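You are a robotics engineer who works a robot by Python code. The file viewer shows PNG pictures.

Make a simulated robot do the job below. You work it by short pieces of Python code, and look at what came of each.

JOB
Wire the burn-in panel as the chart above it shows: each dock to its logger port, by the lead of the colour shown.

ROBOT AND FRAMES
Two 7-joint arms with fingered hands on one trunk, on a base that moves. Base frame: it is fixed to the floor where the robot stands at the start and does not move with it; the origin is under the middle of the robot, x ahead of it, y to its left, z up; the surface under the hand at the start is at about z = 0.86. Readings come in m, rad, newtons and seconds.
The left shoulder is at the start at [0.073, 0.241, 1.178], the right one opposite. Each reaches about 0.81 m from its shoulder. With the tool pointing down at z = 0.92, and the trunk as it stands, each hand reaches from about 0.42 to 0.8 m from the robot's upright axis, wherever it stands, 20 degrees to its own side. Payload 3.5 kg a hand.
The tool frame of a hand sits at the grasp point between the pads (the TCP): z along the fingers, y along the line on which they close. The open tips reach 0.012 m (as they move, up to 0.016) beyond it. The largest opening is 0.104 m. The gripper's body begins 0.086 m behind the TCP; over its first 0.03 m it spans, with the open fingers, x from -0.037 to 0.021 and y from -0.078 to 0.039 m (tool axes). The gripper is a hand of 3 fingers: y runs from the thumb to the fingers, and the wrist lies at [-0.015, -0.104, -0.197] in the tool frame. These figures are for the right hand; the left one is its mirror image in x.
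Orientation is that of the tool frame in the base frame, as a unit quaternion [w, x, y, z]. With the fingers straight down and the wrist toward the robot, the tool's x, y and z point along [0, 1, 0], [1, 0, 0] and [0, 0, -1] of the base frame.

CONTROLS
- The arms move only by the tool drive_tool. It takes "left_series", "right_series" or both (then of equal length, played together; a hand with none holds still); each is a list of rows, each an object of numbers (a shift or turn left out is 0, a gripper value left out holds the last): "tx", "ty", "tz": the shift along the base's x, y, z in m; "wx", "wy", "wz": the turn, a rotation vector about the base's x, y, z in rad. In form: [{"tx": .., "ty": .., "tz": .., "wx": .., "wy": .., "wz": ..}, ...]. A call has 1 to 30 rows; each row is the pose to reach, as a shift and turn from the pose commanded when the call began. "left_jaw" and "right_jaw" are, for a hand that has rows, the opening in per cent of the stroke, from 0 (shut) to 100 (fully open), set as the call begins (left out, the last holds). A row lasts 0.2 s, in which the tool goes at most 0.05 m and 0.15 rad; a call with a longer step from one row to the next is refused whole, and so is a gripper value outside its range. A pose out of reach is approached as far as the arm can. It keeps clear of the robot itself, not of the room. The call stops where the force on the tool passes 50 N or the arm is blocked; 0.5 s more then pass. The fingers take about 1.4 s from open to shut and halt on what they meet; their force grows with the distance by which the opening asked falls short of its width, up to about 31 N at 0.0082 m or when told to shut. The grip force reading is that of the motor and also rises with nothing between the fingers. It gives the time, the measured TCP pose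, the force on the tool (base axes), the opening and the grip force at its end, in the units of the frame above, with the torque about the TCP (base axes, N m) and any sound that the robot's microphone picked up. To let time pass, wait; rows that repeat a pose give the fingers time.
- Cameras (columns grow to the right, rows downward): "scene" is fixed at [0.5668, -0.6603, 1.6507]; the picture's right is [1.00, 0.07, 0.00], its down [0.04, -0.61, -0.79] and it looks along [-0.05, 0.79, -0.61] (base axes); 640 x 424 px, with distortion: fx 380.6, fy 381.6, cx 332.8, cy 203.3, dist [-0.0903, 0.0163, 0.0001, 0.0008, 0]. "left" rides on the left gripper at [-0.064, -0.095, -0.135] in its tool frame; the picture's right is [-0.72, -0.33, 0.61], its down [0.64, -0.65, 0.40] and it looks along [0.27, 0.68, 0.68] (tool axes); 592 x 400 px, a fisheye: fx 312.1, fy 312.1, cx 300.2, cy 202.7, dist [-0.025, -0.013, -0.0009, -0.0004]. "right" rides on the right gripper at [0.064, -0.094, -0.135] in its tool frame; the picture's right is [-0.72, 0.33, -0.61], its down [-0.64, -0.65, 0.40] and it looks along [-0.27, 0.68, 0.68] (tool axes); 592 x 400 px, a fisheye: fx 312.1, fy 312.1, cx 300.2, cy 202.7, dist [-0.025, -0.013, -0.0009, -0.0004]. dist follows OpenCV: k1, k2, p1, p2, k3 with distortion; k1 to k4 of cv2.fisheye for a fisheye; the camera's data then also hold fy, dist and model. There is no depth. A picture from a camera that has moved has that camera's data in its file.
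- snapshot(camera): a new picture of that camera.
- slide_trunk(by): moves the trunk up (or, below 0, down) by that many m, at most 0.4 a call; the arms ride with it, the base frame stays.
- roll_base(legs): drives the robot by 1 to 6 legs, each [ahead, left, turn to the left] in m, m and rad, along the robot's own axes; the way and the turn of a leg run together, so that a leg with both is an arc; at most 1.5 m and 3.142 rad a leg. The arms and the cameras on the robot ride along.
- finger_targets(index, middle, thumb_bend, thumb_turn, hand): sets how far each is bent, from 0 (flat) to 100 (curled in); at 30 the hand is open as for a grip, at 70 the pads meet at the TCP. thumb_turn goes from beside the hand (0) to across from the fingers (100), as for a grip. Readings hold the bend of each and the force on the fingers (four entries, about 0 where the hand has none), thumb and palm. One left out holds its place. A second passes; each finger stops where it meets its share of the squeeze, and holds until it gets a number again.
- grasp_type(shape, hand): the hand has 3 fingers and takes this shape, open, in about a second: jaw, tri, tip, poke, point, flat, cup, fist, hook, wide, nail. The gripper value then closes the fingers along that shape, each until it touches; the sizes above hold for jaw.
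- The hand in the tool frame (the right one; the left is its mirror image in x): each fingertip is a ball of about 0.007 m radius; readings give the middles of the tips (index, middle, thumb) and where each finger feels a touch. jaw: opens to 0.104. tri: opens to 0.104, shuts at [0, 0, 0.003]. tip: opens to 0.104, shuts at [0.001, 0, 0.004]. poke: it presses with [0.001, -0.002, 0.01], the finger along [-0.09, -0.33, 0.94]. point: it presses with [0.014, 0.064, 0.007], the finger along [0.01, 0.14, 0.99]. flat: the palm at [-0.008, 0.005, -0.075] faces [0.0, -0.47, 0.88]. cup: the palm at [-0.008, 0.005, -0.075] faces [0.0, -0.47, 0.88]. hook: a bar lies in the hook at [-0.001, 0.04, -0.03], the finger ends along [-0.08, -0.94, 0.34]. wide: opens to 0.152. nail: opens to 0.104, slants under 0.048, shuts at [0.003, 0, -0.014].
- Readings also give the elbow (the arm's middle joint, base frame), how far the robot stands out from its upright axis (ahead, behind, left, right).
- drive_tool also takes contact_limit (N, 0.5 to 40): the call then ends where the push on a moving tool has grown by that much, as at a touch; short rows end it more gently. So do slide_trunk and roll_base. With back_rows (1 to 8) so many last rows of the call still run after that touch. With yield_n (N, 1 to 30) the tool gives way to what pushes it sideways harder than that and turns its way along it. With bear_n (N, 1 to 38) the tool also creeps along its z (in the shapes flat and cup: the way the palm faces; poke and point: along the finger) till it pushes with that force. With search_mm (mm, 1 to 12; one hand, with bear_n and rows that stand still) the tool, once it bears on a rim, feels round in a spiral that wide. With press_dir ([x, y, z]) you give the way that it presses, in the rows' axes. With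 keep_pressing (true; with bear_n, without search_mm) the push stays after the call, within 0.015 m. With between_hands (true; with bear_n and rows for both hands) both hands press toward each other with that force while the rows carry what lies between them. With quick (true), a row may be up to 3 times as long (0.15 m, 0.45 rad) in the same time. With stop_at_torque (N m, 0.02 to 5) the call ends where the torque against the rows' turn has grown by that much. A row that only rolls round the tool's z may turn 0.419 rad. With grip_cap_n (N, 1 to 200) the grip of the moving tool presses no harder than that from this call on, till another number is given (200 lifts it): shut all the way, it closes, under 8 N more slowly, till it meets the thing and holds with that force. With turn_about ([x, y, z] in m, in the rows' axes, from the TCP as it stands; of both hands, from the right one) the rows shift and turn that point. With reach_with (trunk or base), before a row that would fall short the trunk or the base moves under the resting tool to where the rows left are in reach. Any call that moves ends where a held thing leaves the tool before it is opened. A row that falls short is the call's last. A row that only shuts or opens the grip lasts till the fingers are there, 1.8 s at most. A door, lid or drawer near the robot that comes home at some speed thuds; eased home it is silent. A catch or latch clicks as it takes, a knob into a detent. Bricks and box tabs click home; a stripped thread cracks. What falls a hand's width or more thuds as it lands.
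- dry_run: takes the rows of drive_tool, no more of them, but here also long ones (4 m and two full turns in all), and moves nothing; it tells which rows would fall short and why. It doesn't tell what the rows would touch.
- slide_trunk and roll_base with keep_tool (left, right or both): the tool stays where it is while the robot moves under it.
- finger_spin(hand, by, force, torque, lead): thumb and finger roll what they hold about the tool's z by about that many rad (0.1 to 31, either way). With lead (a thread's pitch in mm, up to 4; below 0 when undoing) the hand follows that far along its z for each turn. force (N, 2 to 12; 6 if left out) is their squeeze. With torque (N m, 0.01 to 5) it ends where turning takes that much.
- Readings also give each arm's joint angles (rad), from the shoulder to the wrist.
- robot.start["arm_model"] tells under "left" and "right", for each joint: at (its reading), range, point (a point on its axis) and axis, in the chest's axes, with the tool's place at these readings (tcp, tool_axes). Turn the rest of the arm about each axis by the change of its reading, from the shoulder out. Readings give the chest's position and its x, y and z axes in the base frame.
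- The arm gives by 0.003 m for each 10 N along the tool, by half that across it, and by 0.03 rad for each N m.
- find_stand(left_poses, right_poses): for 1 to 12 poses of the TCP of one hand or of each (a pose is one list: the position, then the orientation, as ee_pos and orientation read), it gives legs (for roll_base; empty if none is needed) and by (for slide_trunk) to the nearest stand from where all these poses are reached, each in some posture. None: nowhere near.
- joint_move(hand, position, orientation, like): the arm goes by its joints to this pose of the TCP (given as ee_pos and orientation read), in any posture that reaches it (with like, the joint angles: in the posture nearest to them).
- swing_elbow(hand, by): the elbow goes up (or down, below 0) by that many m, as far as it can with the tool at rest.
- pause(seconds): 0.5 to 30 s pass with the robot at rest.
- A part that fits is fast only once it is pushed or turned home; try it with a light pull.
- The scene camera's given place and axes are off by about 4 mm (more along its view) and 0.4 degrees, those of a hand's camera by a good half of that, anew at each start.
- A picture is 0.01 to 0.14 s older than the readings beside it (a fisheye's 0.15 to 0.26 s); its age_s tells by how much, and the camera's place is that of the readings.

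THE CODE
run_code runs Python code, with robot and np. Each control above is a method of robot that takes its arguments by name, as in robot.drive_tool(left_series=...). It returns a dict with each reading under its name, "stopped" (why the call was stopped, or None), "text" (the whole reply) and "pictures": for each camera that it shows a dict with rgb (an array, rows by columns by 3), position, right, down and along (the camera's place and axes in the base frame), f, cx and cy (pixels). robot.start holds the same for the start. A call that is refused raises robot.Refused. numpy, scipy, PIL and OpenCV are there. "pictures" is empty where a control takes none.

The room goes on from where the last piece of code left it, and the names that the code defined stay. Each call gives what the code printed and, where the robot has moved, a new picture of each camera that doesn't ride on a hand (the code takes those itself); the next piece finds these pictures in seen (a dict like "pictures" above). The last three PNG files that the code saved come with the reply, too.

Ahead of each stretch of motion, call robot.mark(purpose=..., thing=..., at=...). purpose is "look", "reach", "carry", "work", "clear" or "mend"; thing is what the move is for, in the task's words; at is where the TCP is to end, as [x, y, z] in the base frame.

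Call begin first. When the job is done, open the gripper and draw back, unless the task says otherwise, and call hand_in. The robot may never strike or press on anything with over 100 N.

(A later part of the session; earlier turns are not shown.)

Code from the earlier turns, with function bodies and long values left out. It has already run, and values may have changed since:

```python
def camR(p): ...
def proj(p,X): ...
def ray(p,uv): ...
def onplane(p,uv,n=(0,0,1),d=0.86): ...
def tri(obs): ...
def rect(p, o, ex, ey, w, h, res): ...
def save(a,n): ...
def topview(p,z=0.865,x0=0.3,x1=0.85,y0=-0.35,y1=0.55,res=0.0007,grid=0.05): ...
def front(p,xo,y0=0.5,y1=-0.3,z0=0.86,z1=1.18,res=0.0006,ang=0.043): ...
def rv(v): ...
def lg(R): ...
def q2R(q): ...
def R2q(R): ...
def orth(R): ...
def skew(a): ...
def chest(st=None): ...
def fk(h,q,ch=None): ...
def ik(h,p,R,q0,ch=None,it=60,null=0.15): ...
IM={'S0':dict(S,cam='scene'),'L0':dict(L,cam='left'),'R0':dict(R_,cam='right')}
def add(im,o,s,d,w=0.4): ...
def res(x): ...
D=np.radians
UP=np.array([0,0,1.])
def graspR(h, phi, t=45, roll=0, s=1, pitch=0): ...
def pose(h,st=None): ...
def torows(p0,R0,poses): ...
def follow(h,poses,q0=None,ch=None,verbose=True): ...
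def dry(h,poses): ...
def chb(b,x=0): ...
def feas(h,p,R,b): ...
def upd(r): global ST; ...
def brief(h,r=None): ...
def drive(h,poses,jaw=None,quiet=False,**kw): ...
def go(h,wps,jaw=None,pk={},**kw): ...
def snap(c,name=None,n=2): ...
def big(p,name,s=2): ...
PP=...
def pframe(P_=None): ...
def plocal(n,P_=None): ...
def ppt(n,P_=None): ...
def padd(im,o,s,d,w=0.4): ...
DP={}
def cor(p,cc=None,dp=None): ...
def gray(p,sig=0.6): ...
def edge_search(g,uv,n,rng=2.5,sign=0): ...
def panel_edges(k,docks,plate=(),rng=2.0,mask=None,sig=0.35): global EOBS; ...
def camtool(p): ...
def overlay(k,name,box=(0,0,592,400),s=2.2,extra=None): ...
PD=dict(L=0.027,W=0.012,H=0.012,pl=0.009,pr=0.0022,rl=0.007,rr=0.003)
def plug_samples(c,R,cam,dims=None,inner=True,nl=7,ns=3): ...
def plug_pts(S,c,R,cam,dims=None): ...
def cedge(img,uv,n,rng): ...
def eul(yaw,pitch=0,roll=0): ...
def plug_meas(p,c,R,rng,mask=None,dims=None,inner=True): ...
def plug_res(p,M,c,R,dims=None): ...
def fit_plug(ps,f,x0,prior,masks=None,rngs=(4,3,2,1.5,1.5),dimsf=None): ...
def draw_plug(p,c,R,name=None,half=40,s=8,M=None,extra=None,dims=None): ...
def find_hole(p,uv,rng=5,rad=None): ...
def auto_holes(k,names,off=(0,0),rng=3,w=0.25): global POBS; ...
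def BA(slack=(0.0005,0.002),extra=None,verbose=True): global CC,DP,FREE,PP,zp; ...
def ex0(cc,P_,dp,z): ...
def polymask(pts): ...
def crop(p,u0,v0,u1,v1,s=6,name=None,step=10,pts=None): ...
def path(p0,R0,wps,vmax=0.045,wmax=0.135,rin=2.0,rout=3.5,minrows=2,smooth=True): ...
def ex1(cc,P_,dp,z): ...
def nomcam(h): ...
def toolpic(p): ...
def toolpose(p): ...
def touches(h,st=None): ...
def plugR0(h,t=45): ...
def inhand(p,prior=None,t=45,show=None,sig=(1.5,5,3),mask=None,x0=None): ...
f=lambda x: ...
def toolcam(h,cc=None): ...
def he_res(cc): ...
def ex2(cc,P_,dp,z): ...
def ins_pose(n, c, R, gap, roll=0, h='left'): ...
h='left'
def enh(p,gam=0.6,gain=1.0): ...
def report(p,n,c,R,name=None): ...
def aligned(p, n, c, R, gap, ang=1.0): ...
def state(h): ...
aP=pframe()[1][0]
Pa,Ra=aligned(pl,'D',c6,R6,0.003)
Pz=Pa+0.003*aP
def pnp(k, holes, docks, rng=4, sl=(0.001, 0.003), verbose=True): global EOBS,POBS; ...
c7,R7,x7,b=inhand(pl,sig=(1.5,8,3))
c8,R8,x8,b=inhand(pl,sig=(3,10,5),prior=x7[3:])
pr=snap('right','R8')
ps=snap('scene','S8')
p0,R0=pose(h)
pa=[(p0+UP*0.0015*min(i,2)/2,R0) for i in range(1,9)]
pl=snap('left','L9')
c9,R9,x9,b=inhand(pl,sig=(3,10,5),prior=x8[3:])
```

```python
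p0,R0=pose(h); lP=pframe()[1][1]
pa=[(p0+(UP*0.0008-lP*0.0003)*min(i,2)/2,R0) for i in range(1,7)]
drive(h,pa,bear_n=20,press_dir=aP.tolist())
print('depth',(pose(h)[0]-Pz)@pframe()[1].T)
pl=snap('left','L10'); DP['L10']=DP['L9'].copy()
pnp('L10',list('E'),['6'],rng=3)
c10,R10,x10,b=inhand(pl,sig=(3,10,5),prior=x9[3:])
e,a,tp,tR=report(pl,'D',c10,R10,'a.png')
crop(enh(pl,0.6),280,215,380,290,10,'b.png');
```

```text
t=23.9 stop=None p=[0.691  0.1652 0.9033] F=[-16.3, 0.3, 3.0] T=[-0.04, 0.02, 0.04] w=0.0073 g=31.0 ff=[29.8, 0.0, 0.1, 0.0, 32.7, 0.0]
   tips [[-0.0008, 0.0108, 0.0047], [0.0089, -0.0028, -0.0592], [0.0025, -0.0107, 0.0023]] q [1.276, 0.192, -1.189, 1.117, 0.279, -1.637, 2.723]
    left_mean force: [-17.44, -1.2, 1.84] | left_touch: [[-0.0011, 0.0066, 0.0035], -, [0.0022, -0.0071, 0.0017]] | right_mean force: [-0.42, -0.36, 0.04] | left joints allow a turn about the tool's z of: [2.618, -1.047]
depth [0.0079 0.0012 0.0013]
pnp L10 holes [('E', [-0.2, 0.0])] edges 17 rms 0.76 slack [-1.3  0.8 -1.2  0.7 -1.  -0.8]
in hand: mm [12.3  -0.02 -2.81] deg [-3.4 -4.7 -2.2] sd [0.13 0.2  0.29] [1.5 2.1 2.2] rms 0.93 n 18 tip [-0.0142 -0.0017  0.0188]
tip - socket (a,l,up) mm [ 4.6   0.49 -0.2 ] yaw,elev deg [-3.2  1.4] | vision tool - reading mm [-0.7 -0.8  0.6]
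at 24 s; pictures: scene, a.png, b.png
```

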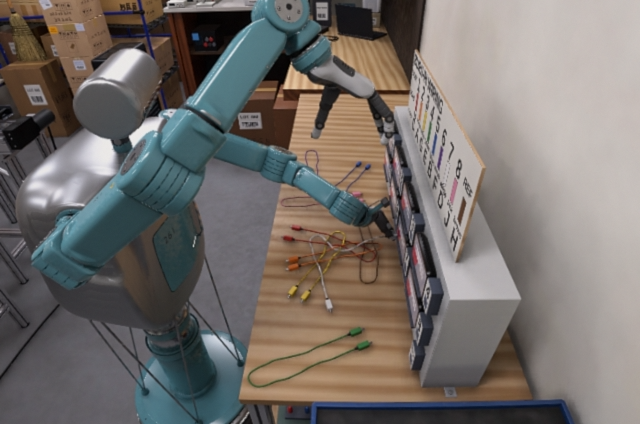

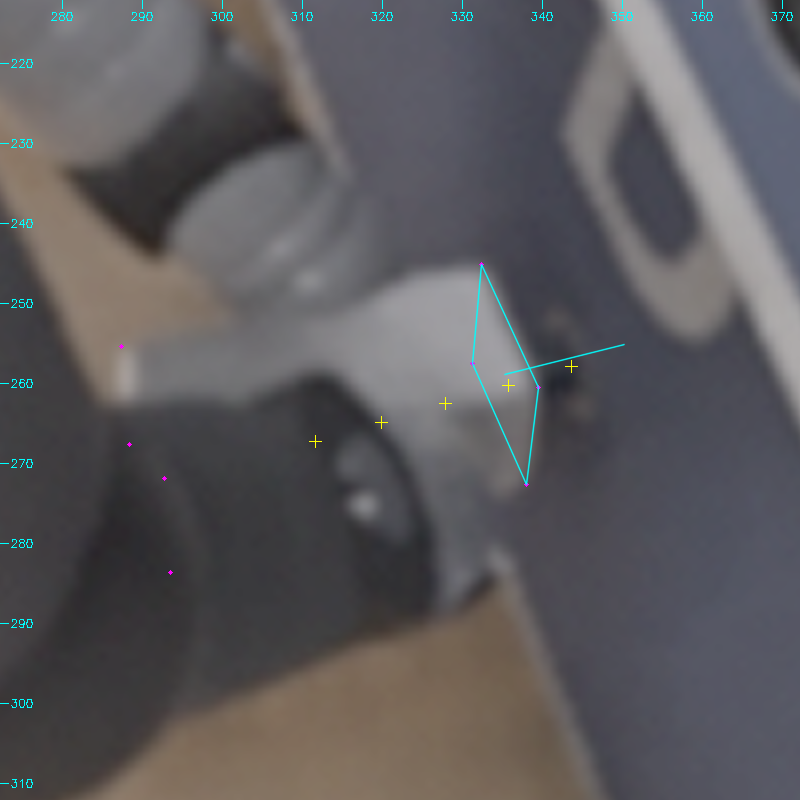

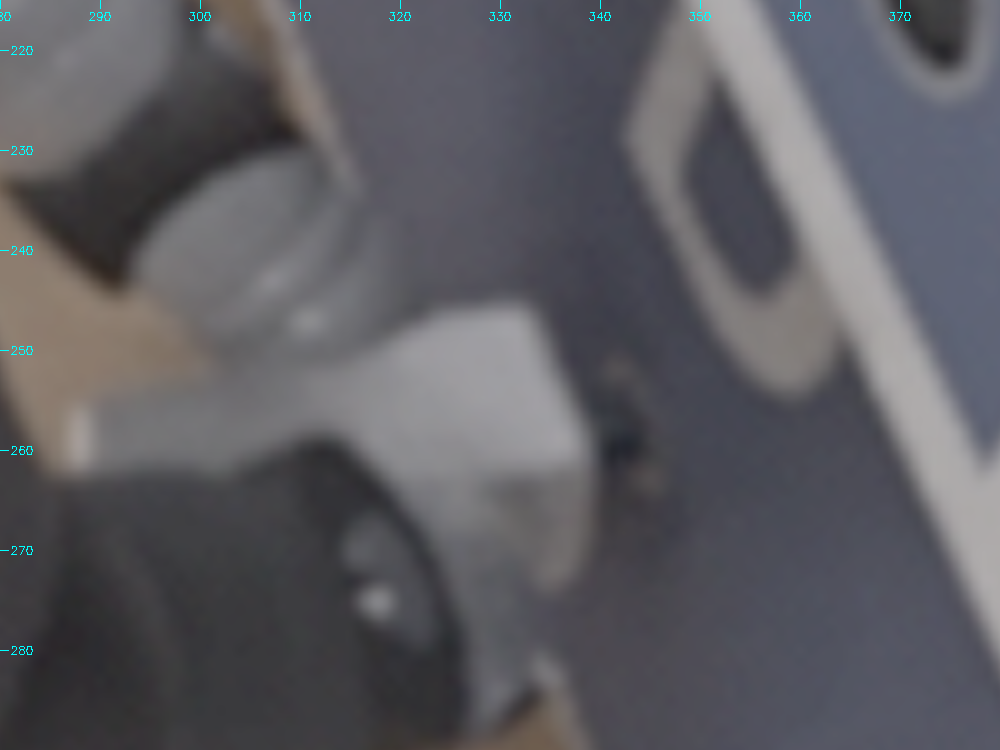

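```python
def step(h,d,n=3,**kw):
    p0,R0=pose(h); d=np.array(d,float)@pframe()[1]
    return drive(h,[(p0+d*min(i,n)/n,R0) for i in range(1,n+1+kw.pop('hold',0))],**kw)
def look(n,holes,docks,prior,sig=(3,10,5),show=True):
    p=snap(h); k=p['name']
    prev=[q for q in IM if IM[q]['cam']==h and q in DP]
    pnp(k,holes,docks,rng=4)
    c,R,x,b=inhand(p,sig=sig,prior=prior)
    e,a,tp,tR=report(p,n,c,R,'a.png' if show else None)
    if show: crop(enh(p,0.6),280,215,380,290,10,'b.png') if h=='left' else crop(enh(p,0.6),220,215,320,290,10,'b.png')
    return p,c,R,x,e
step(h,[-0.004,0,0],n=3,hold=2)
print('depth',(pose(h)[0]-Pz)@pframe()[1].T)
pl,c_,R_h,x_,e=look('D',['E'],['6'],x10[3:])
```

```text
t=24.9 stop=None p=[0.6902 0.1652 0.9037] F=[-8.5, 0.0, 1.9] T=[-0.02, 0.0, 0.06] w=0.0072 g=31.1 ff=[30.8, 0.0, 0.0, 0.1, 31.2, 0.0]
   tips [[-0.0008, 0.0108, 0.0047], [0.0089, -0.0028, -0.0592], [0.0017, -0.0105, 0.0024]] q [1.272, 0.195, -1.189, 1.129, 0.274, -1.642, 2.73]
    left_mean force: [-8.56, 0.79, 2.3] | left_touch: [[-0.0013, 0.0059, 0.0044], -, [0.0025, -0.0067, 0.0019]] | right_mean force: [-0.05, -0.33, -0.22] | left joints allow a turn about the tool's z of: [2.618, -1.222]
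depth [0.0071 0.0013 0.0017]
pnp L23 holes [('E', [-0.2, 0.0])] edges 20 rms 0.64 slack [ 0.5 -0.4 -0.3 -0.2  1.  -1.4]
in hand: mm [11.75  0.02 -2.47] deg [-4.5 -5.1 -0.2] sd [0.13 0.2  0.3 ] [1.5 2.2 2.3] rms 0.87 n 15 tip [-0.0141 -0.0021  0.0186]
tip - socket (a,l,up) mm [4.61 0.31 0.22] yaw,elev deg [-4.1  2.4] | vision tool - reading mm [ 0.3 -0.6  0.4]
at 25 s; pictures: scene, a.png, b.png
```

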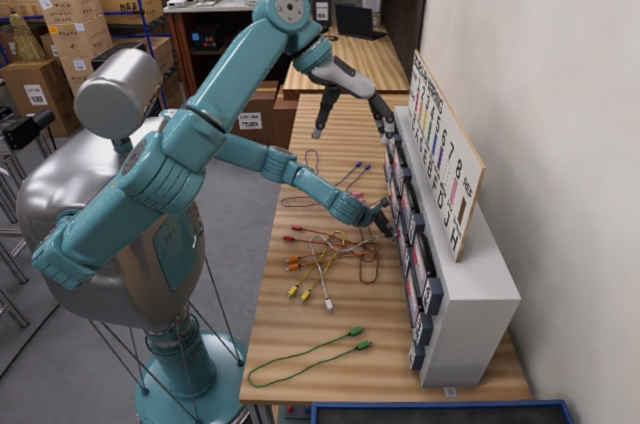

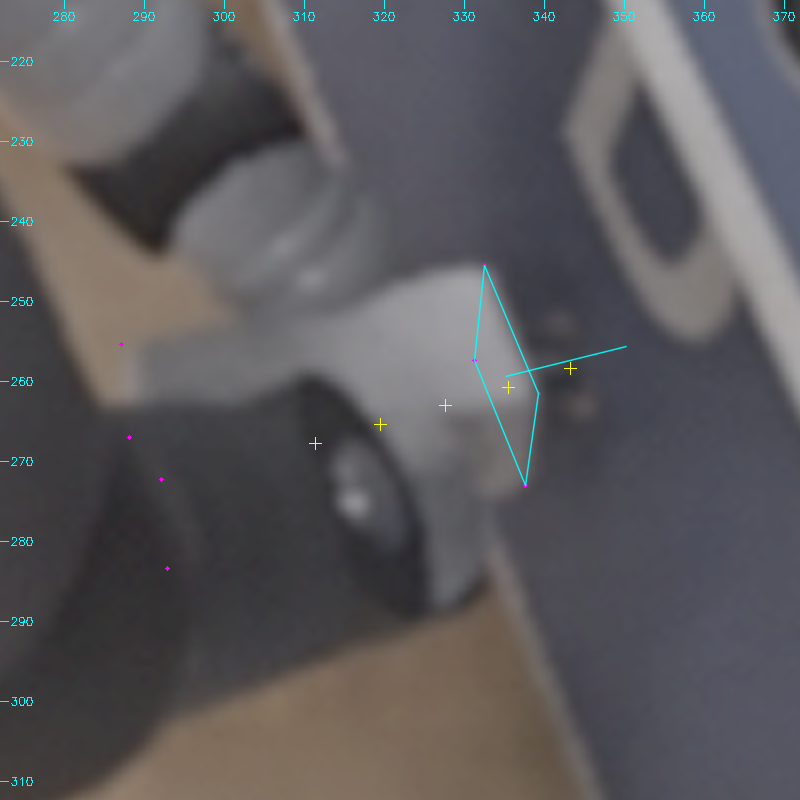

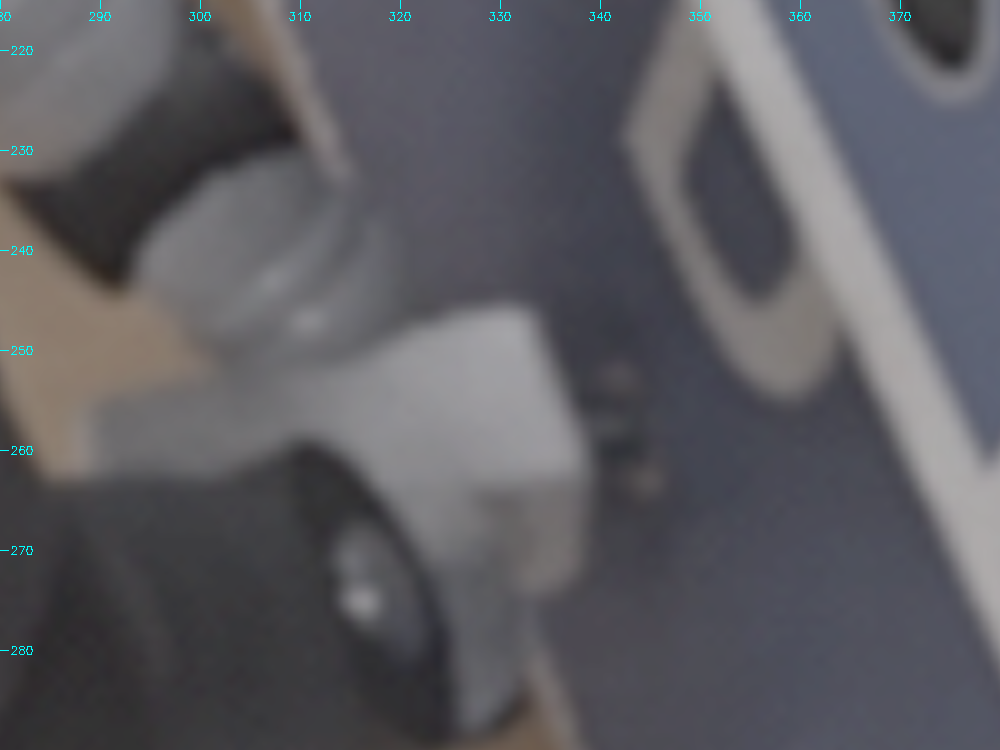

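```python
step(h,[-0.006,0,0],n=4,hold=2)
print('depth',(pose(h)[0]-Pz)@pframe()[1].T)
pl,c_,R_h,x_,e=look('D',['E'],['6'],x10[3:])
```

```text
t=26.2 stop=None p=[0.6896 0.1633 0.9035] F=[4.8, 0.4, 1.6] T=[0.01, 0.01, 0.02] w=0.0071 g=30.8 ff=[28.8, 0.0, 0.0, 0.1, 28.6, 0.1]
   tips [[-0.0016, 0.0087, 0.0041], [0.0089, -0.0028, -0.0592], [0.0004, -0.0111, 0.0021]] q [1.264, 0.206, -1.187, 1.159, 0.267, -1.653, 2.737]
    left_mean force: [4.06, 0.64, 0.67] | left_touch: [[-0.0011, 0.0065, 0.0037], -, [0.0006, -0.0076, 0.0016]] | right_mean force: [0.01, 0.16, -0.49] | left joints allow a turn about the tool's z of: [2.618, -1.396]
depth [ 0.0064 -0.0006  0.0015]
pnp L24 holes [('E', [-0.1, 0.1])] edges 17 rms 0.72 slack [ 0.3 -0.7 -0.9  0.   1.7 -1.2]
in hand: mm [13.19 -0.02 -3.11] deg [-2.1 -5.6 -1.4] sd [0.14 0.2  0.32] [1.1 1.6 2. ] rms 0.80 n 16 tip [-0.0158 -0.0015  0.0194]
tip - socket (a,l,up) mm [4.43 0.32 0.46] yaw,elev deg [-1.8  2.7] | vision tool - reading mm [-1.1  0.6  0.3]
at 26 s; pictures: scene, a.png, b.png
```

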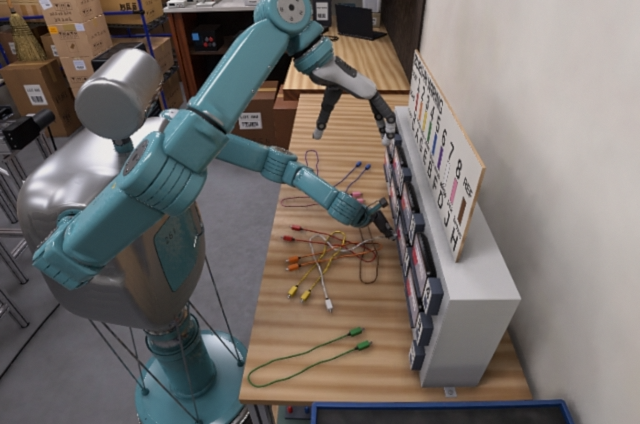

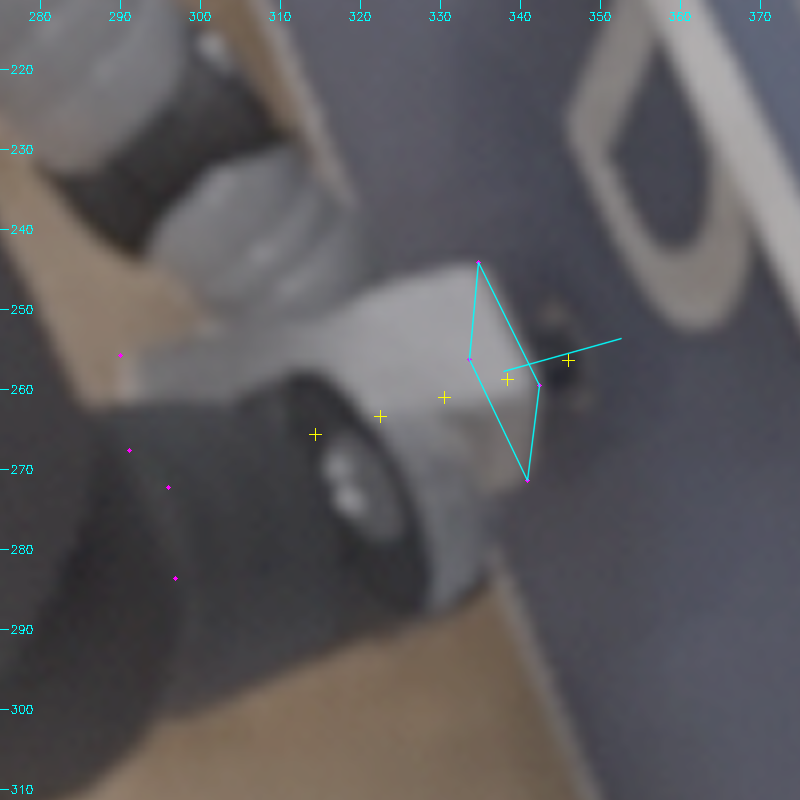

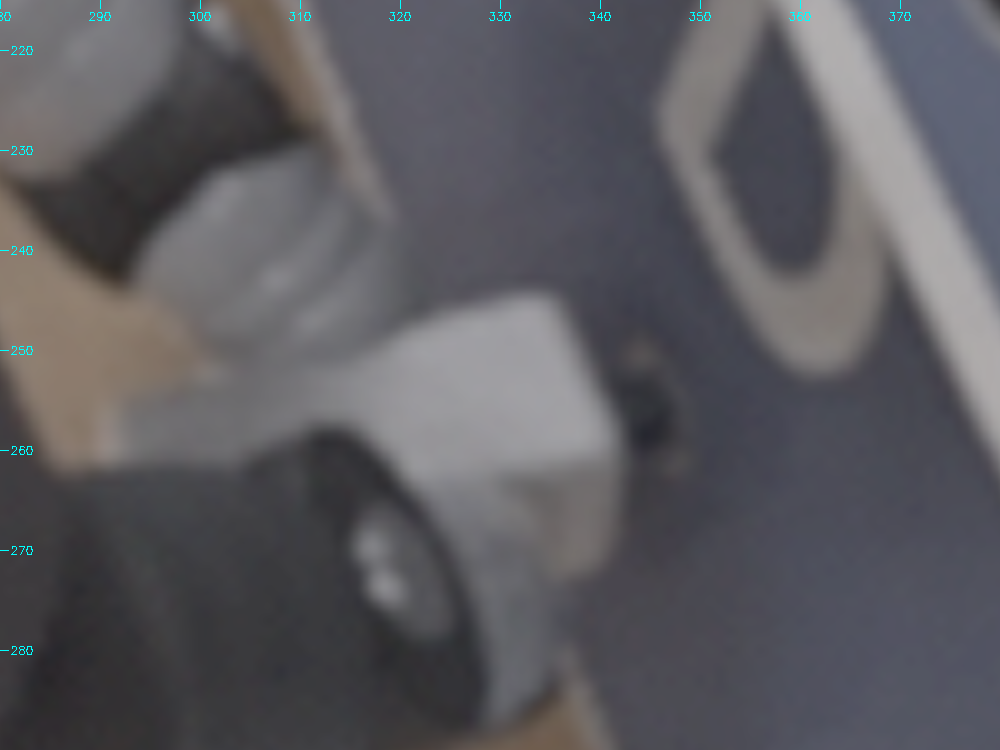

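```python
def twist(h,c,angs,bear,shift=(0,0,0),**kw):
    p0,R0=pose(h); A=pframe()[1]; sh=np.array(shift,float)@A
    rows=[]
    for i,an in enumerate(angs):
        w=A[0]*D(an); d=sh*min(i+1,2)/2
        rows.append(dict(tx=float(d[0]),ty=float(d[1]),tz=float(d[2]),wx=float(w[0]),wy=float(w[1]),wz=float(w[2])))
    r=upd(robot.drive_tool(**{h+'_series':rows},turn_about=(R0@c).tolist(),bear_n=bear,press_dir=A[0].tolist(),**kw)); brief(h); return r
twist(h,c_,[0,0,0,-3,-7,-11,-14,-11,-7,-3,0,0,0],16,shift=(0,-0.0008,0.0005))
print('depth',(pose(h)[0]-Pz)@pframe()[1].T)
pl,c_,R_h,x_,e=look('D',['E'],['6'],x_[3:])
```

```text
t=29.0 stop=None p=[0.6924 0.1646 0.9038] F=[-15.6, 0.3, 3.6] T=[-0.07, 0.03, 0.1] w=0.0071 g=30.6 ff=[30.5, 0.0, 0.1, 0.0, 31.5, 0.1]
   tips [[-0.0012, 0.0093, 0.004], [0.0092, -0.0021, -0.0588], [0.0044, -0.0104, 0.0008]] q [1.264, 0.178, -1.157, 1.105, 0.25, -1.639, 2.705]
    left_mean force: [-15.5, 0.86, 3.06] | left_touch: [[0.0002, 0.006, 0.0042], -, [0.0035, -0.0058, 0.0018]] | right_mean force: [-0.22, 0.2, -0.18] | left joints allow a turn about the tool's z of: [2.618, -1.047]
depth [0.0093 0.0006 0.0018]
pnp L25 holes [('E', [-0.1, 0.0])] edges 20 rms 0.63 slack [ 0.4 -0.2 -0.1  0.   1.2 -2.4]
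in hand: mm [11.16  0.03 -2.63] deg [-3.4  0.4  5.6] sd [0.19 0.2  0.38] [1.7 2.4 3.8] rms 1.16 n 15 tip [-0.0108 -0.0008  0.0195]
tip - socket (a,l,up) mm [ 4.63  0.71 -2.47] yaw,elev deg [-4.1 -3.5] | vision tool - reading mm [ 0.  -0.2  0.7]
at 29 s; pictures: scene, a.png, b.png
```

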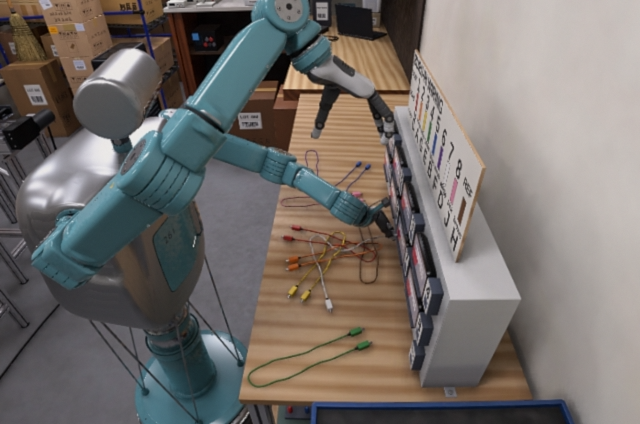

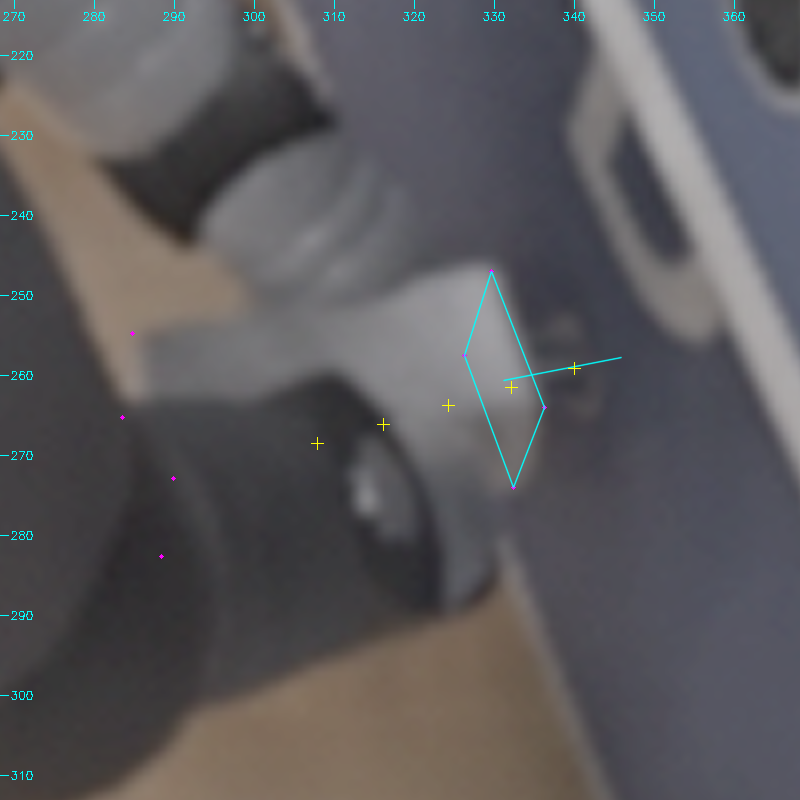

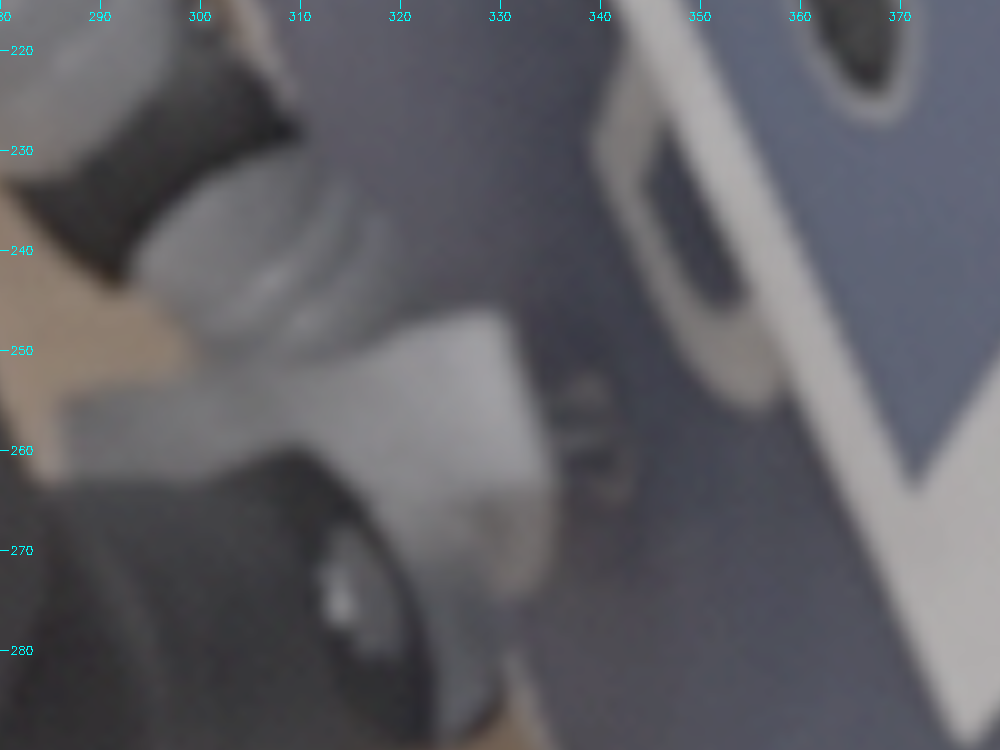

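```python
step(h,[-0.0075,0,0],n=3)
r=upd(robot.drive_tool(left_series=[dict(tz=0.0)],left_jaw=24)); brief(h)
print('depth',(pose(h)[0]-Pz)@pframe()[1].T)
pl=snap('left'); k=pl['name']; pnp(k,['E'],['6'])
def seated(p,n,mask=None,roll0=0,show='a.png',gap0=0.004):
    O,A=pframe(); pc=cor(p)
    def f(x):
        R=A.T@eul(*x[3:6]); return ppt(n)+x[1]*A[1]+x[2]*A[2]-x[0]*R[:,0],R
    xp=np.array([gap0,0,0,0,0,D(roll0)])
    x,sd,rms,Ms=fit_plug([pc],f,xp,lambda x:(x-xp)/np.r_[0.005,0.0004,0.0004,D(4),D(4),D(15)],masks=[mask],rngs=(5,4,3,2,1.5,1.5))
    print('seated',n,'gap,l,up mm',np.round(x[:3]*1e3,2),'deg',np.round(np.degrees(x[3:]),1),'sd',np.round(sd[:3]*1e3,2),np.round(np.degrees(sd[3:]),1),'rms %.2f'%rms)
    b=draw_plug(enh(pc),*f(x),show,half=45,s=8,M=Ms[0],extra=[ppt(n)])
    return x,b
seated(pl,'D',polymask([(280,272),(335,272),(346,281),(349,296),(345,310),(280,330)]),-12)
crop(enh(pl,0.6),280,215,380,290,10,'b.png');
```

```text
t=29.9 stop=None p=[0.6903 0.1641 0.9034] F=[-2.8, 1.9, 0.7] T=[0.02, -0.02, 0.05] w=0.007 g=30.9 ff=[30.8, 0.1, 0.1, 0.0, 29.9, 0.0]
   tips [[-0.0012, 0.0093, 0.004], [0.0092, -0.0021, -0.0588], [0.002, -0.0117, 0.0009]] q [1.257, 0.188, -1.157, 1.133, 0.243, -1.649, 2.712]
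    left_touch: [[-0.0002, 0.0061, 0.0046], -, [0.0025, -0.006, 0.0022]] | left joints allow a turn about the tool's z of: [2.618, -1.222]
t=31.8 stop=None p=[0.6919 0.1652 0.9041] F=[0.1, -0.1, -0.4] T=[0.02, 0.01, 0.02] w=0.0269 g=0.1 ff=[0.0, 0.1, 0.0, 0.0, 0.0, 0.1]
   tips [[0.0004, 0.0203, 0.0046], [0.008, -0.0034, -0.0504], [-0.0003, -0.0208, 0.0024]] q [1.255, 0.188, -1.157, 1.133, 0.241, -1.648, 2.714]
    left_mean force: [-0.39, -0.34, 0.45] | right_mean force: [0.05, 0.12, -0.09] | left joints allow a turn about the tool's z of: [2.618, -1.222]
depth [0.0088 0.0012 0.0021]
pnp L26 holes [('E', [-0.1, 0.0])] edges 20 rms 0.69 slack [ 0.9  1.1 -1.1  0.5  1.2 -1.3]
seated D gap,l,up mm [4.66 0.35 0.06] deg [ -3.   -4.3 -11.7] sd [0.12 0.22 0.36] [0.6 0.8 1.3] rms 0.74
at 32 s; pictures: scene, a.png, b.png
```

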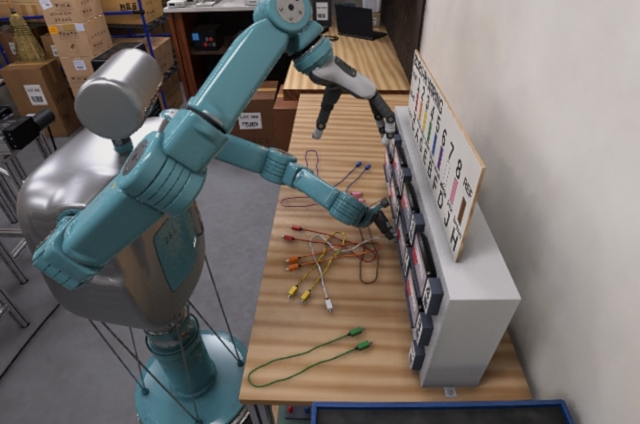

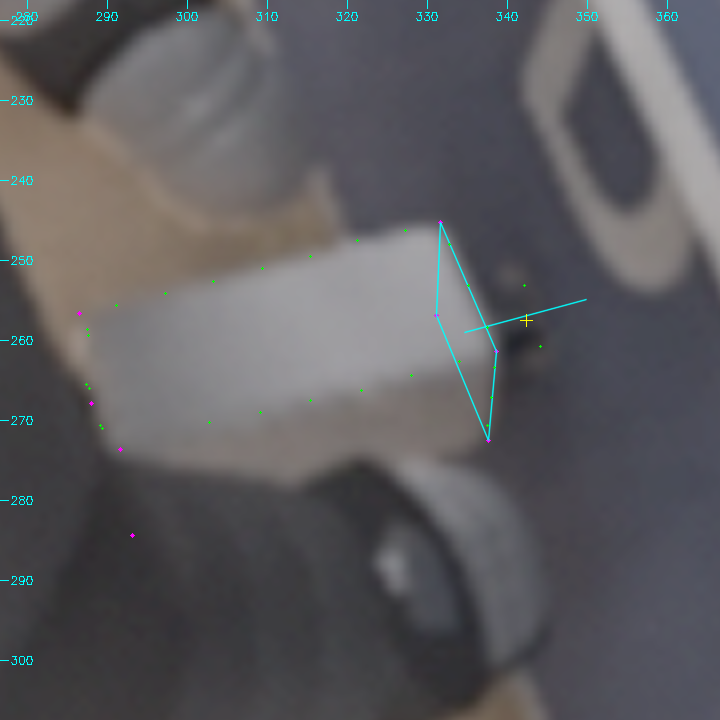

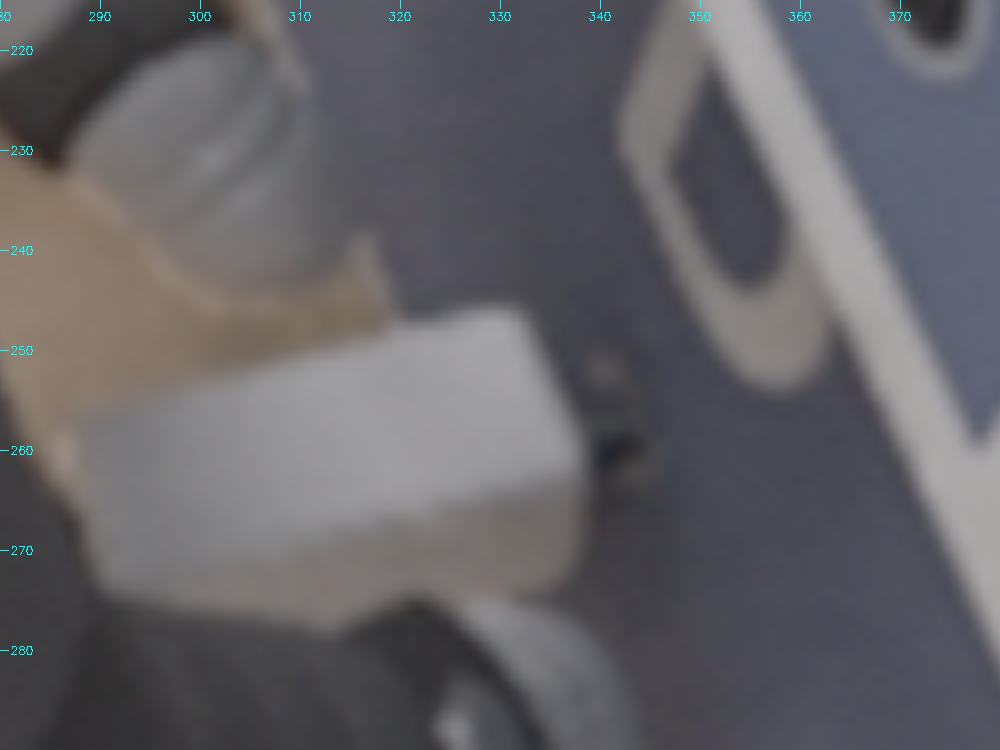

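```python
O,A=pframe(); aP,lP=A[0],A[1]
tp,tR=toolpose(cor(pl)); offv=pose(h)[0]-tp; print(offv)
Rb=graspR(h,np.degrees(PP['psi']),t=65,roll=12)
Cb=ppt('D')-aP*(0.0047+0.027+0.0075)-UP*0.001+lP*0.0007+offv
Pb=Cb-Rb@np.array([0,-0.001,0.0035])
p0,R0=pose(h); pa=path(p0,R0,[(Pb,Rb)],wmax=0.1); print(len(pa)); follow(h,pa); r=dry(h,pa)
robot.mark(purpose='work',thing='press the white plug home in port D',at=Pb.tolist())
if 'every row' in r['text']:
    drive(h,pa); pl2=snap('left'); k=pl2['name']; pnp(k,['C','E'],['6'])
    overlay(k,'c.png'); crop(enh(pl2,0.6),280,205,400,295,9,'b.png');
```

```text
[0.0009 0.001  0.0005]
8
  max err 0.0000 min margin 0.23 end q [ 0.66 -0.17 -0.39  1.34 -0.92 -1.33  2.56] elbow [0.238 0.178 0.934]
every row is in reach
left fingertips at the last pose, as now bent (base frame): [[0.67, 0.181, 0.894], [0.619, 0.159, 0.914], [0.671, 0.141, 0.903]]
t=33.8 stop=None p=[0.6677 0.1608 0.9001] F=[-0.9, 1.0, -0.6] T=[0.01, 0.02, 0.0] w=0.0269 g=0.0 ff=[0.1, 0.0, 0.0, 0.0, 0.0, 0.1]
   tips [[0.0004, 0.0203, 0.0046], [0.0094, -0.0038, -0.0462], [-0.0003, -0.0208, 0.0024]] q [0.963, 0.192, -1.052, 1.353, -0.326, -1.634, 2.972]
    left joints allow a turn about the tool's z of: [6.283, -1.222]
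pnp L27 holes [('C', [0.2, 0.1]), ('E', [0.0, -0.1])] edges 20 rms 0.52 slack [-0.4  0.5  0.4  0.   1.9 -0.1]
at 34 s; pictures: scene, c.png, b.png
```

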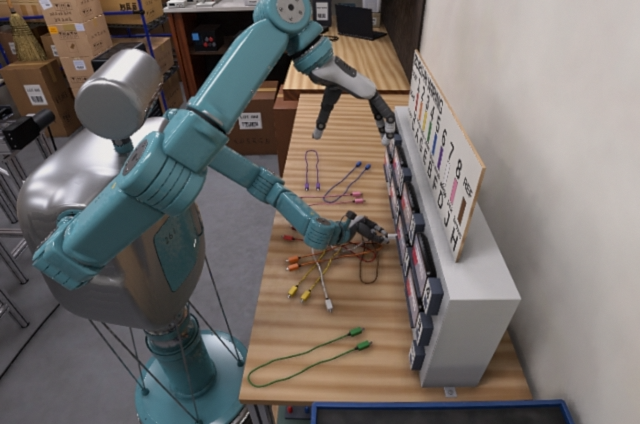

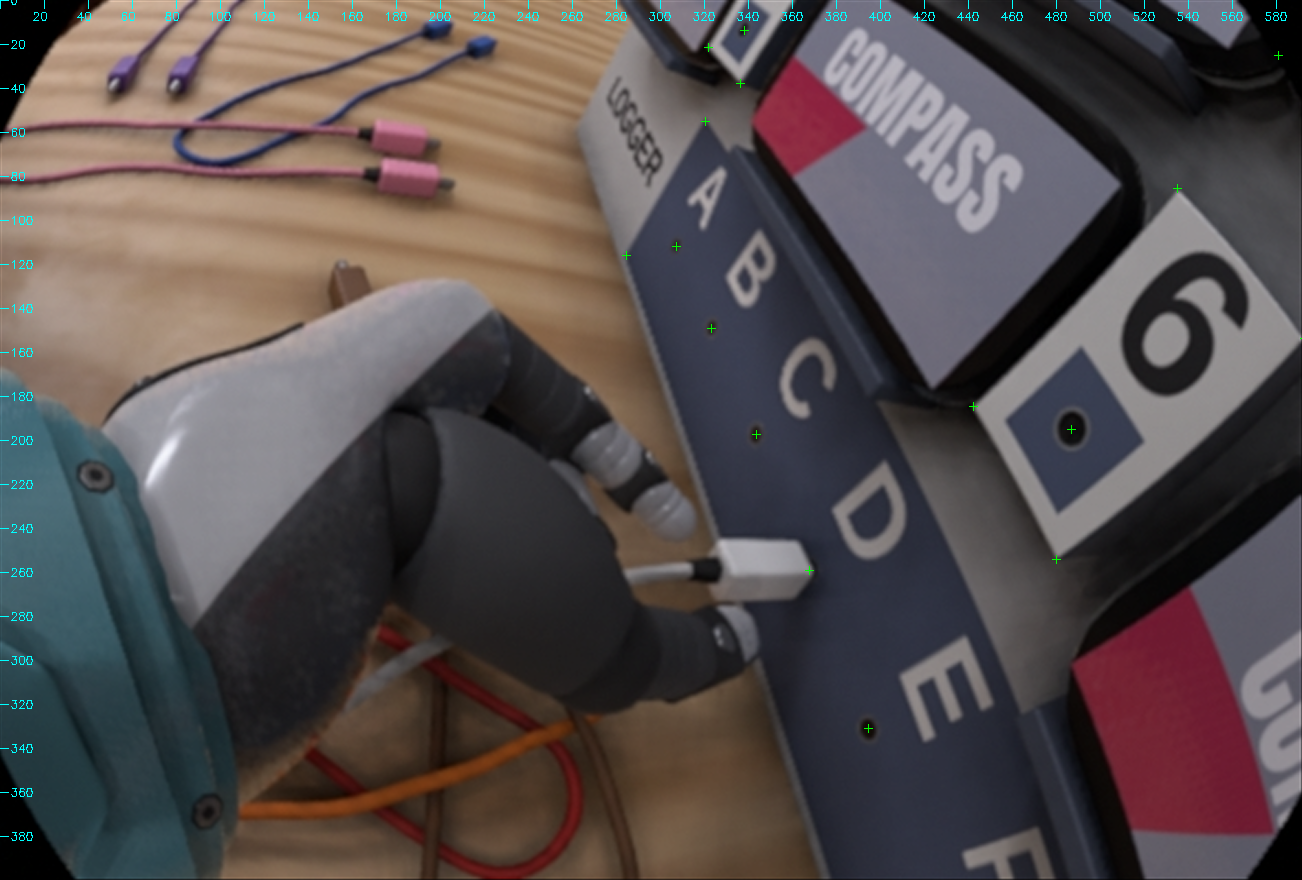

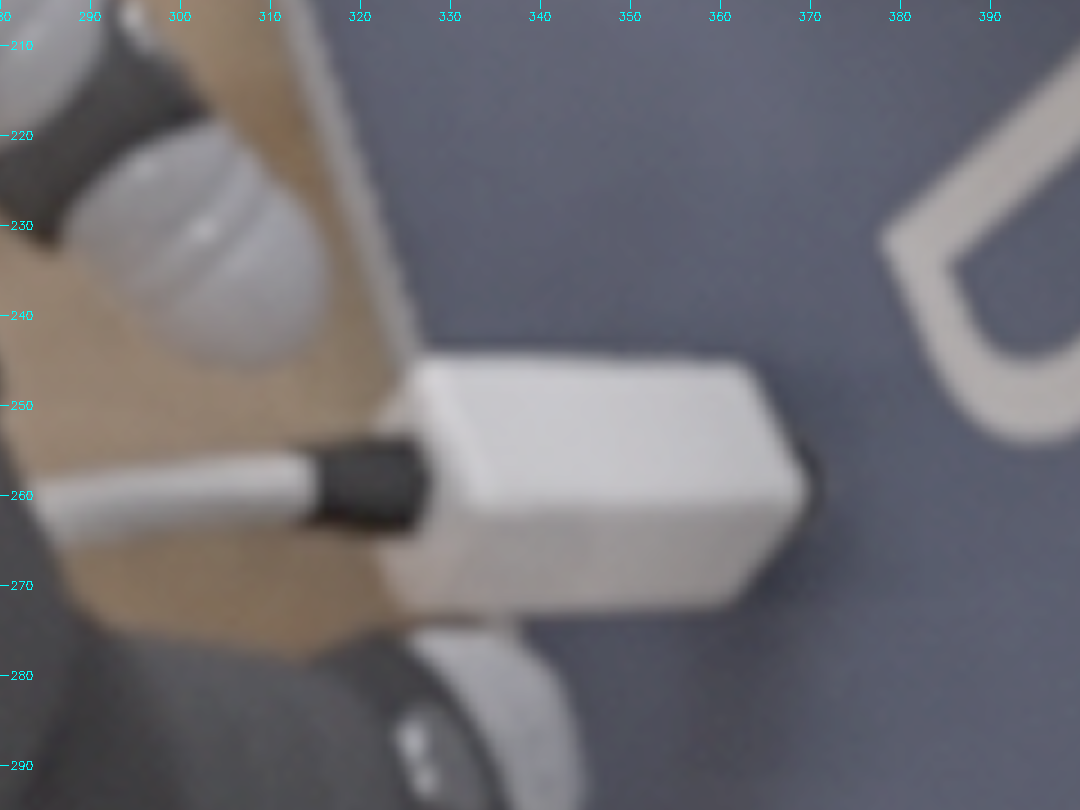

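```python
pnp('L27',list('ABCE'),['6'])
pcs=[cor(IM['L26']),cor(IM['L27'])]
mk=polymask([(280,272),(335,272),(346,281),(349,296),(345,310),(280,330)])
mk26=mk|polymask([(270,255),(288,262),(292,275),(270,280)])
mk27=polymask([(280,276),(335,275),(346,281),(349,296),(345,310),(280,330)])|polymask([(310,252),(329,252),(329,266),(310,266)])|polymask([(371.5,250),(390,250),(390,270),(371.5,270)])
def f(x):
    R=A.T@eul(*x[3:6]); return ppt('D')+x[1]*A[1]+x[2]*A[2]-x[0]*R[:,0],R
xp=np.array([0.0046,0,0,0,0,D(-12),0.0265,0.0118,0.0118])
df=lambda x:dict(PD,L=x[6],W=x[7],H=x[8],pr=0.0026)
x,sd,rms,Ms=fit_plug(pcs,f,xp,lambda x:(x-xp)/np.r_[0.005,0.001,0.001,D(6),D(6),D(15),0.002,0.001,0.001],masks=[mk26,mk27],dimsf=df,rngs=(4,3,2,1.5,1.5))
print(np.round(x[:3]*1e3,2),np.round(np.degrees(x[3:6]),1),x[6:],'sd',np.round(sd[:3]*1e3,2),np.round(np.degrees(sd[3:6]),1),sd[6:],rms)
save(np.hstack([draw_plug(enh(p),*f(x),half=40,s=8,M=M,extra=[ppt('D')],dims=df(x)) for p,M in zip(pcs,Ms)]),'a.png')
```

```text
pnp L27 holes [('A', [0.0, 0.2]), ('B', [-0.0, 0.1]), ('C', [0.1, -0.1]), ('E', [-0.0, -0.2])] edges 20 rms 0.53 slack [-0.4  0.4  0.4 -1.   1.9 -0.1]
[ 4.6   0.31 -0.29] [ -3.1  -4.4 -10.4] [0.0267 0.0122 0.0119] sd [0.13 0.15 0.25] [0.5 0.8 0.9] [0.0002 0.0001 0.0002] 0.7260073085277279
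at 34 s; pictures: a.png
```

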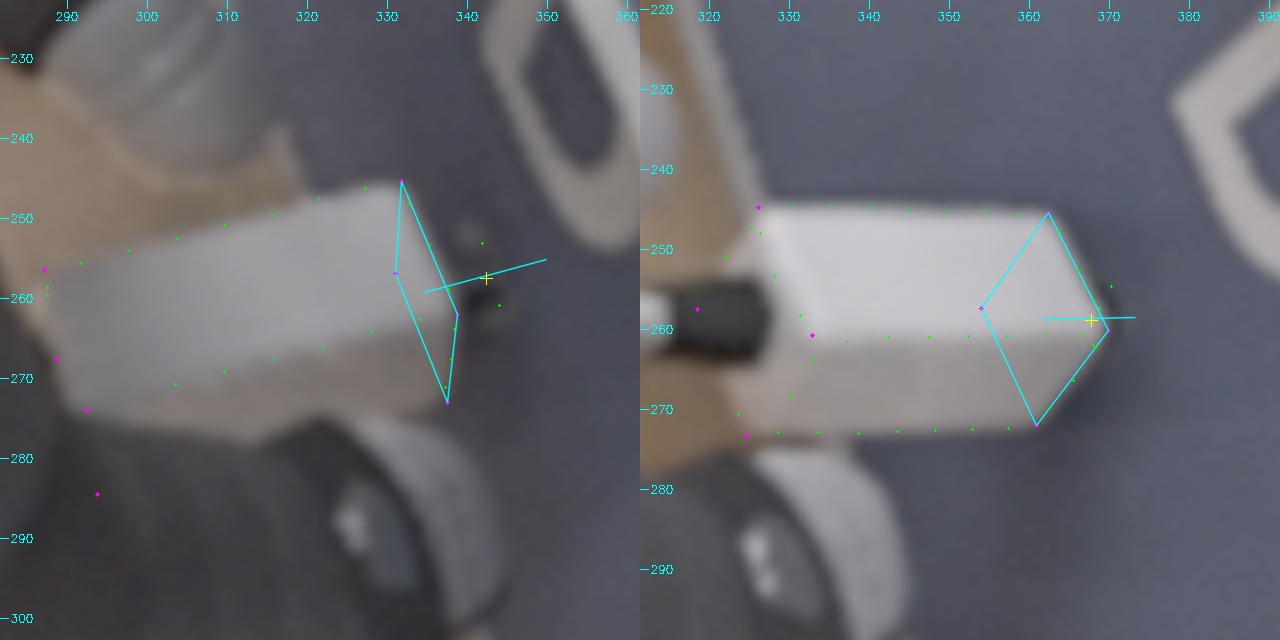

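```python
PD.update(L=0.0267,W=0.012,H=0.012,pl=0.0095,pr=0.0025)
def rel(n,Xt):
    p0,R0=pose(h); return np.round(A@(p0-offv+R0@np.array(Xt)-ppt(n))*1e3,1)
print(rel('D',[0,-0.001,0.0035]))
r=upd(robot.drive_tool(left_series=[dict(tz=-0.0)],left_jaw=2)); brief(h)
print([rel('D',t) if t else None for t in (touches(h) or [])])
pl=snap('left'); k=pl['name']; pnp(k,list('ABCE'),['6']); crop(enh(pl,0.6),280,205,400,295,9,'b.png');
```

```text
[-39.   -1.4  -1.4]
t=35.5 stop=None p=[0.6676 0.1608 0.9005] F=[-1.3, 1.1, 1.1] T=[0.01, -0.02, 0.01] w=0.0046 g=7.8 ff=[4.6, 0.1, 0.0, 0.0, 3.4, 0.0]
   tips [[-0.0008, 0.0051, 0.0045], [0.0089, -0.004, -0.0506], [0.0007, -0.0112, 0.0027]] q [0.963, 0.192, -1.054, 1.353, -0.326, -1.635, 2.974]
    left_mean force: [-0.41, 0.14, -0.1] | left_touch: [[-0.0014, 0.0023, 0.0063], -, [-0.0006, -0.006, 0.0031]] | right_mean force: [0.03, 0.24, -0.17] | left joints allow a turn about the tool's z of: [6.283, -1.222]
[array([-36. ,   1.8,  -1.5]), None, array([-39.3,  -6.2,   0.8])]
pnp L28 holes [('A', [0.0, 0.1]), ('B', [0.1, 0.1]), ('C', [0.1, 0.1]), ('E', [-0.1, -0.3])] edges 20 rms 0.56 slack [-0.6  0.8  0.8 -1.2  1.9  0.7]
at 35 s; pictures: scene, b.png
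```

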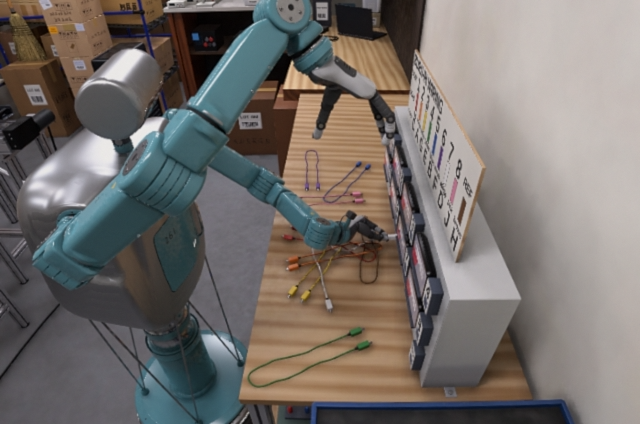

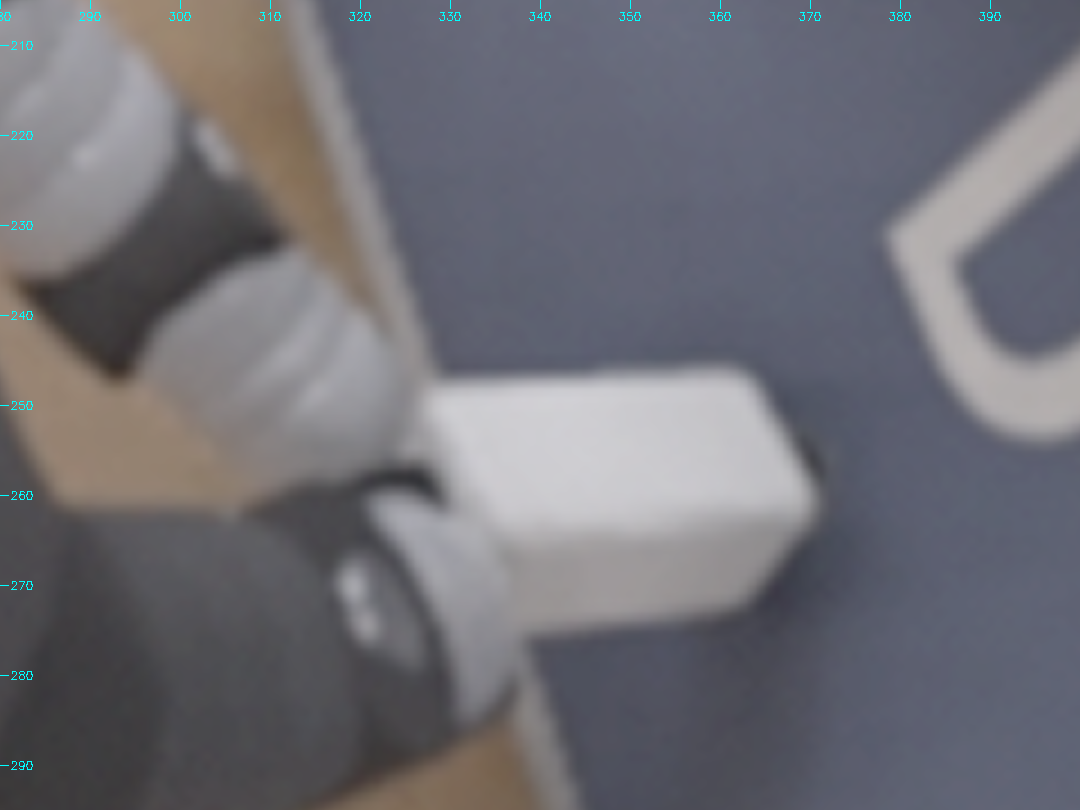

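```python
p0,R0=pose(h)
pa=[(p0+(UP*0.0003+lP*0.0015)*min(i,2)/2,R0) for i in range(1,9)]
drive(h,pa,bear_n=24,press_dir=aP.tolist())
print(rel('D',[0,-0.001,0.0035]),[rel('D',t) if t else None for t in (touches(h) or [])])
pl=snap('left'); k=pl['name']; pnp(k,list('BCE'),['6']); crop(enh(pl,0.6),280,205,400,295,9,'b.png');
seated(pl,'D',polymask([(280,257),(330,257),(340,265),(342,290),(280,330)]),-11)[0]
```

```text
t=37.6 stop=None p=[0.6734 0.164  0.9016] F=[-24.9, 2.1, 3.0] T=[-0.01, -0.01, 0.02] w=0.0007 g=1.2 ff=[22.2, 0.1, 0.0, 0.1, 5.4, 0.1]
   tips [[-0.0008, 0.0045, 0.0042], [0.0083, -0.0037, -0.054], [0.001, -0.0123, 0.0033]] q [0.979, 0.178, -1.042, 1.307, -0.321, -1.611, 2.965]
    left_mean force: [-19.24, 1.25, 1.26] | left_touch: [[-0.0025, 0.0029, 0.0073], -, [-0.0002, -0.0075, 0.0051]] | right_mean force: [0.05, 0.16, -0.17] | left joints allow a turn about the tool's z of: [3.84, -1.396] | heard: snap
[-33.2   1.4   0.1] [array([-28.6,   5.4,  -0. ]), None, array([-31.7,  -5. ,   1. ])]
pnp L29 holes [('B', [0.0, 0.1]), ('C', [0.1, -0.0]), ('E', [0.1, -0.1])] edges 20 rms 0.64 slack [-0.4  1.5  0.7 -0.6  3.1 -0.3]
seated D gap,l,up mm [ 0.72 -0.21  0.13] deg [-1.  -0.9 -3.3] sd [0.41 0.19 0.34] [1.  1.5 1. ] rms 0.76
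at 38 s; pictures: scene, b.png, a.png
```

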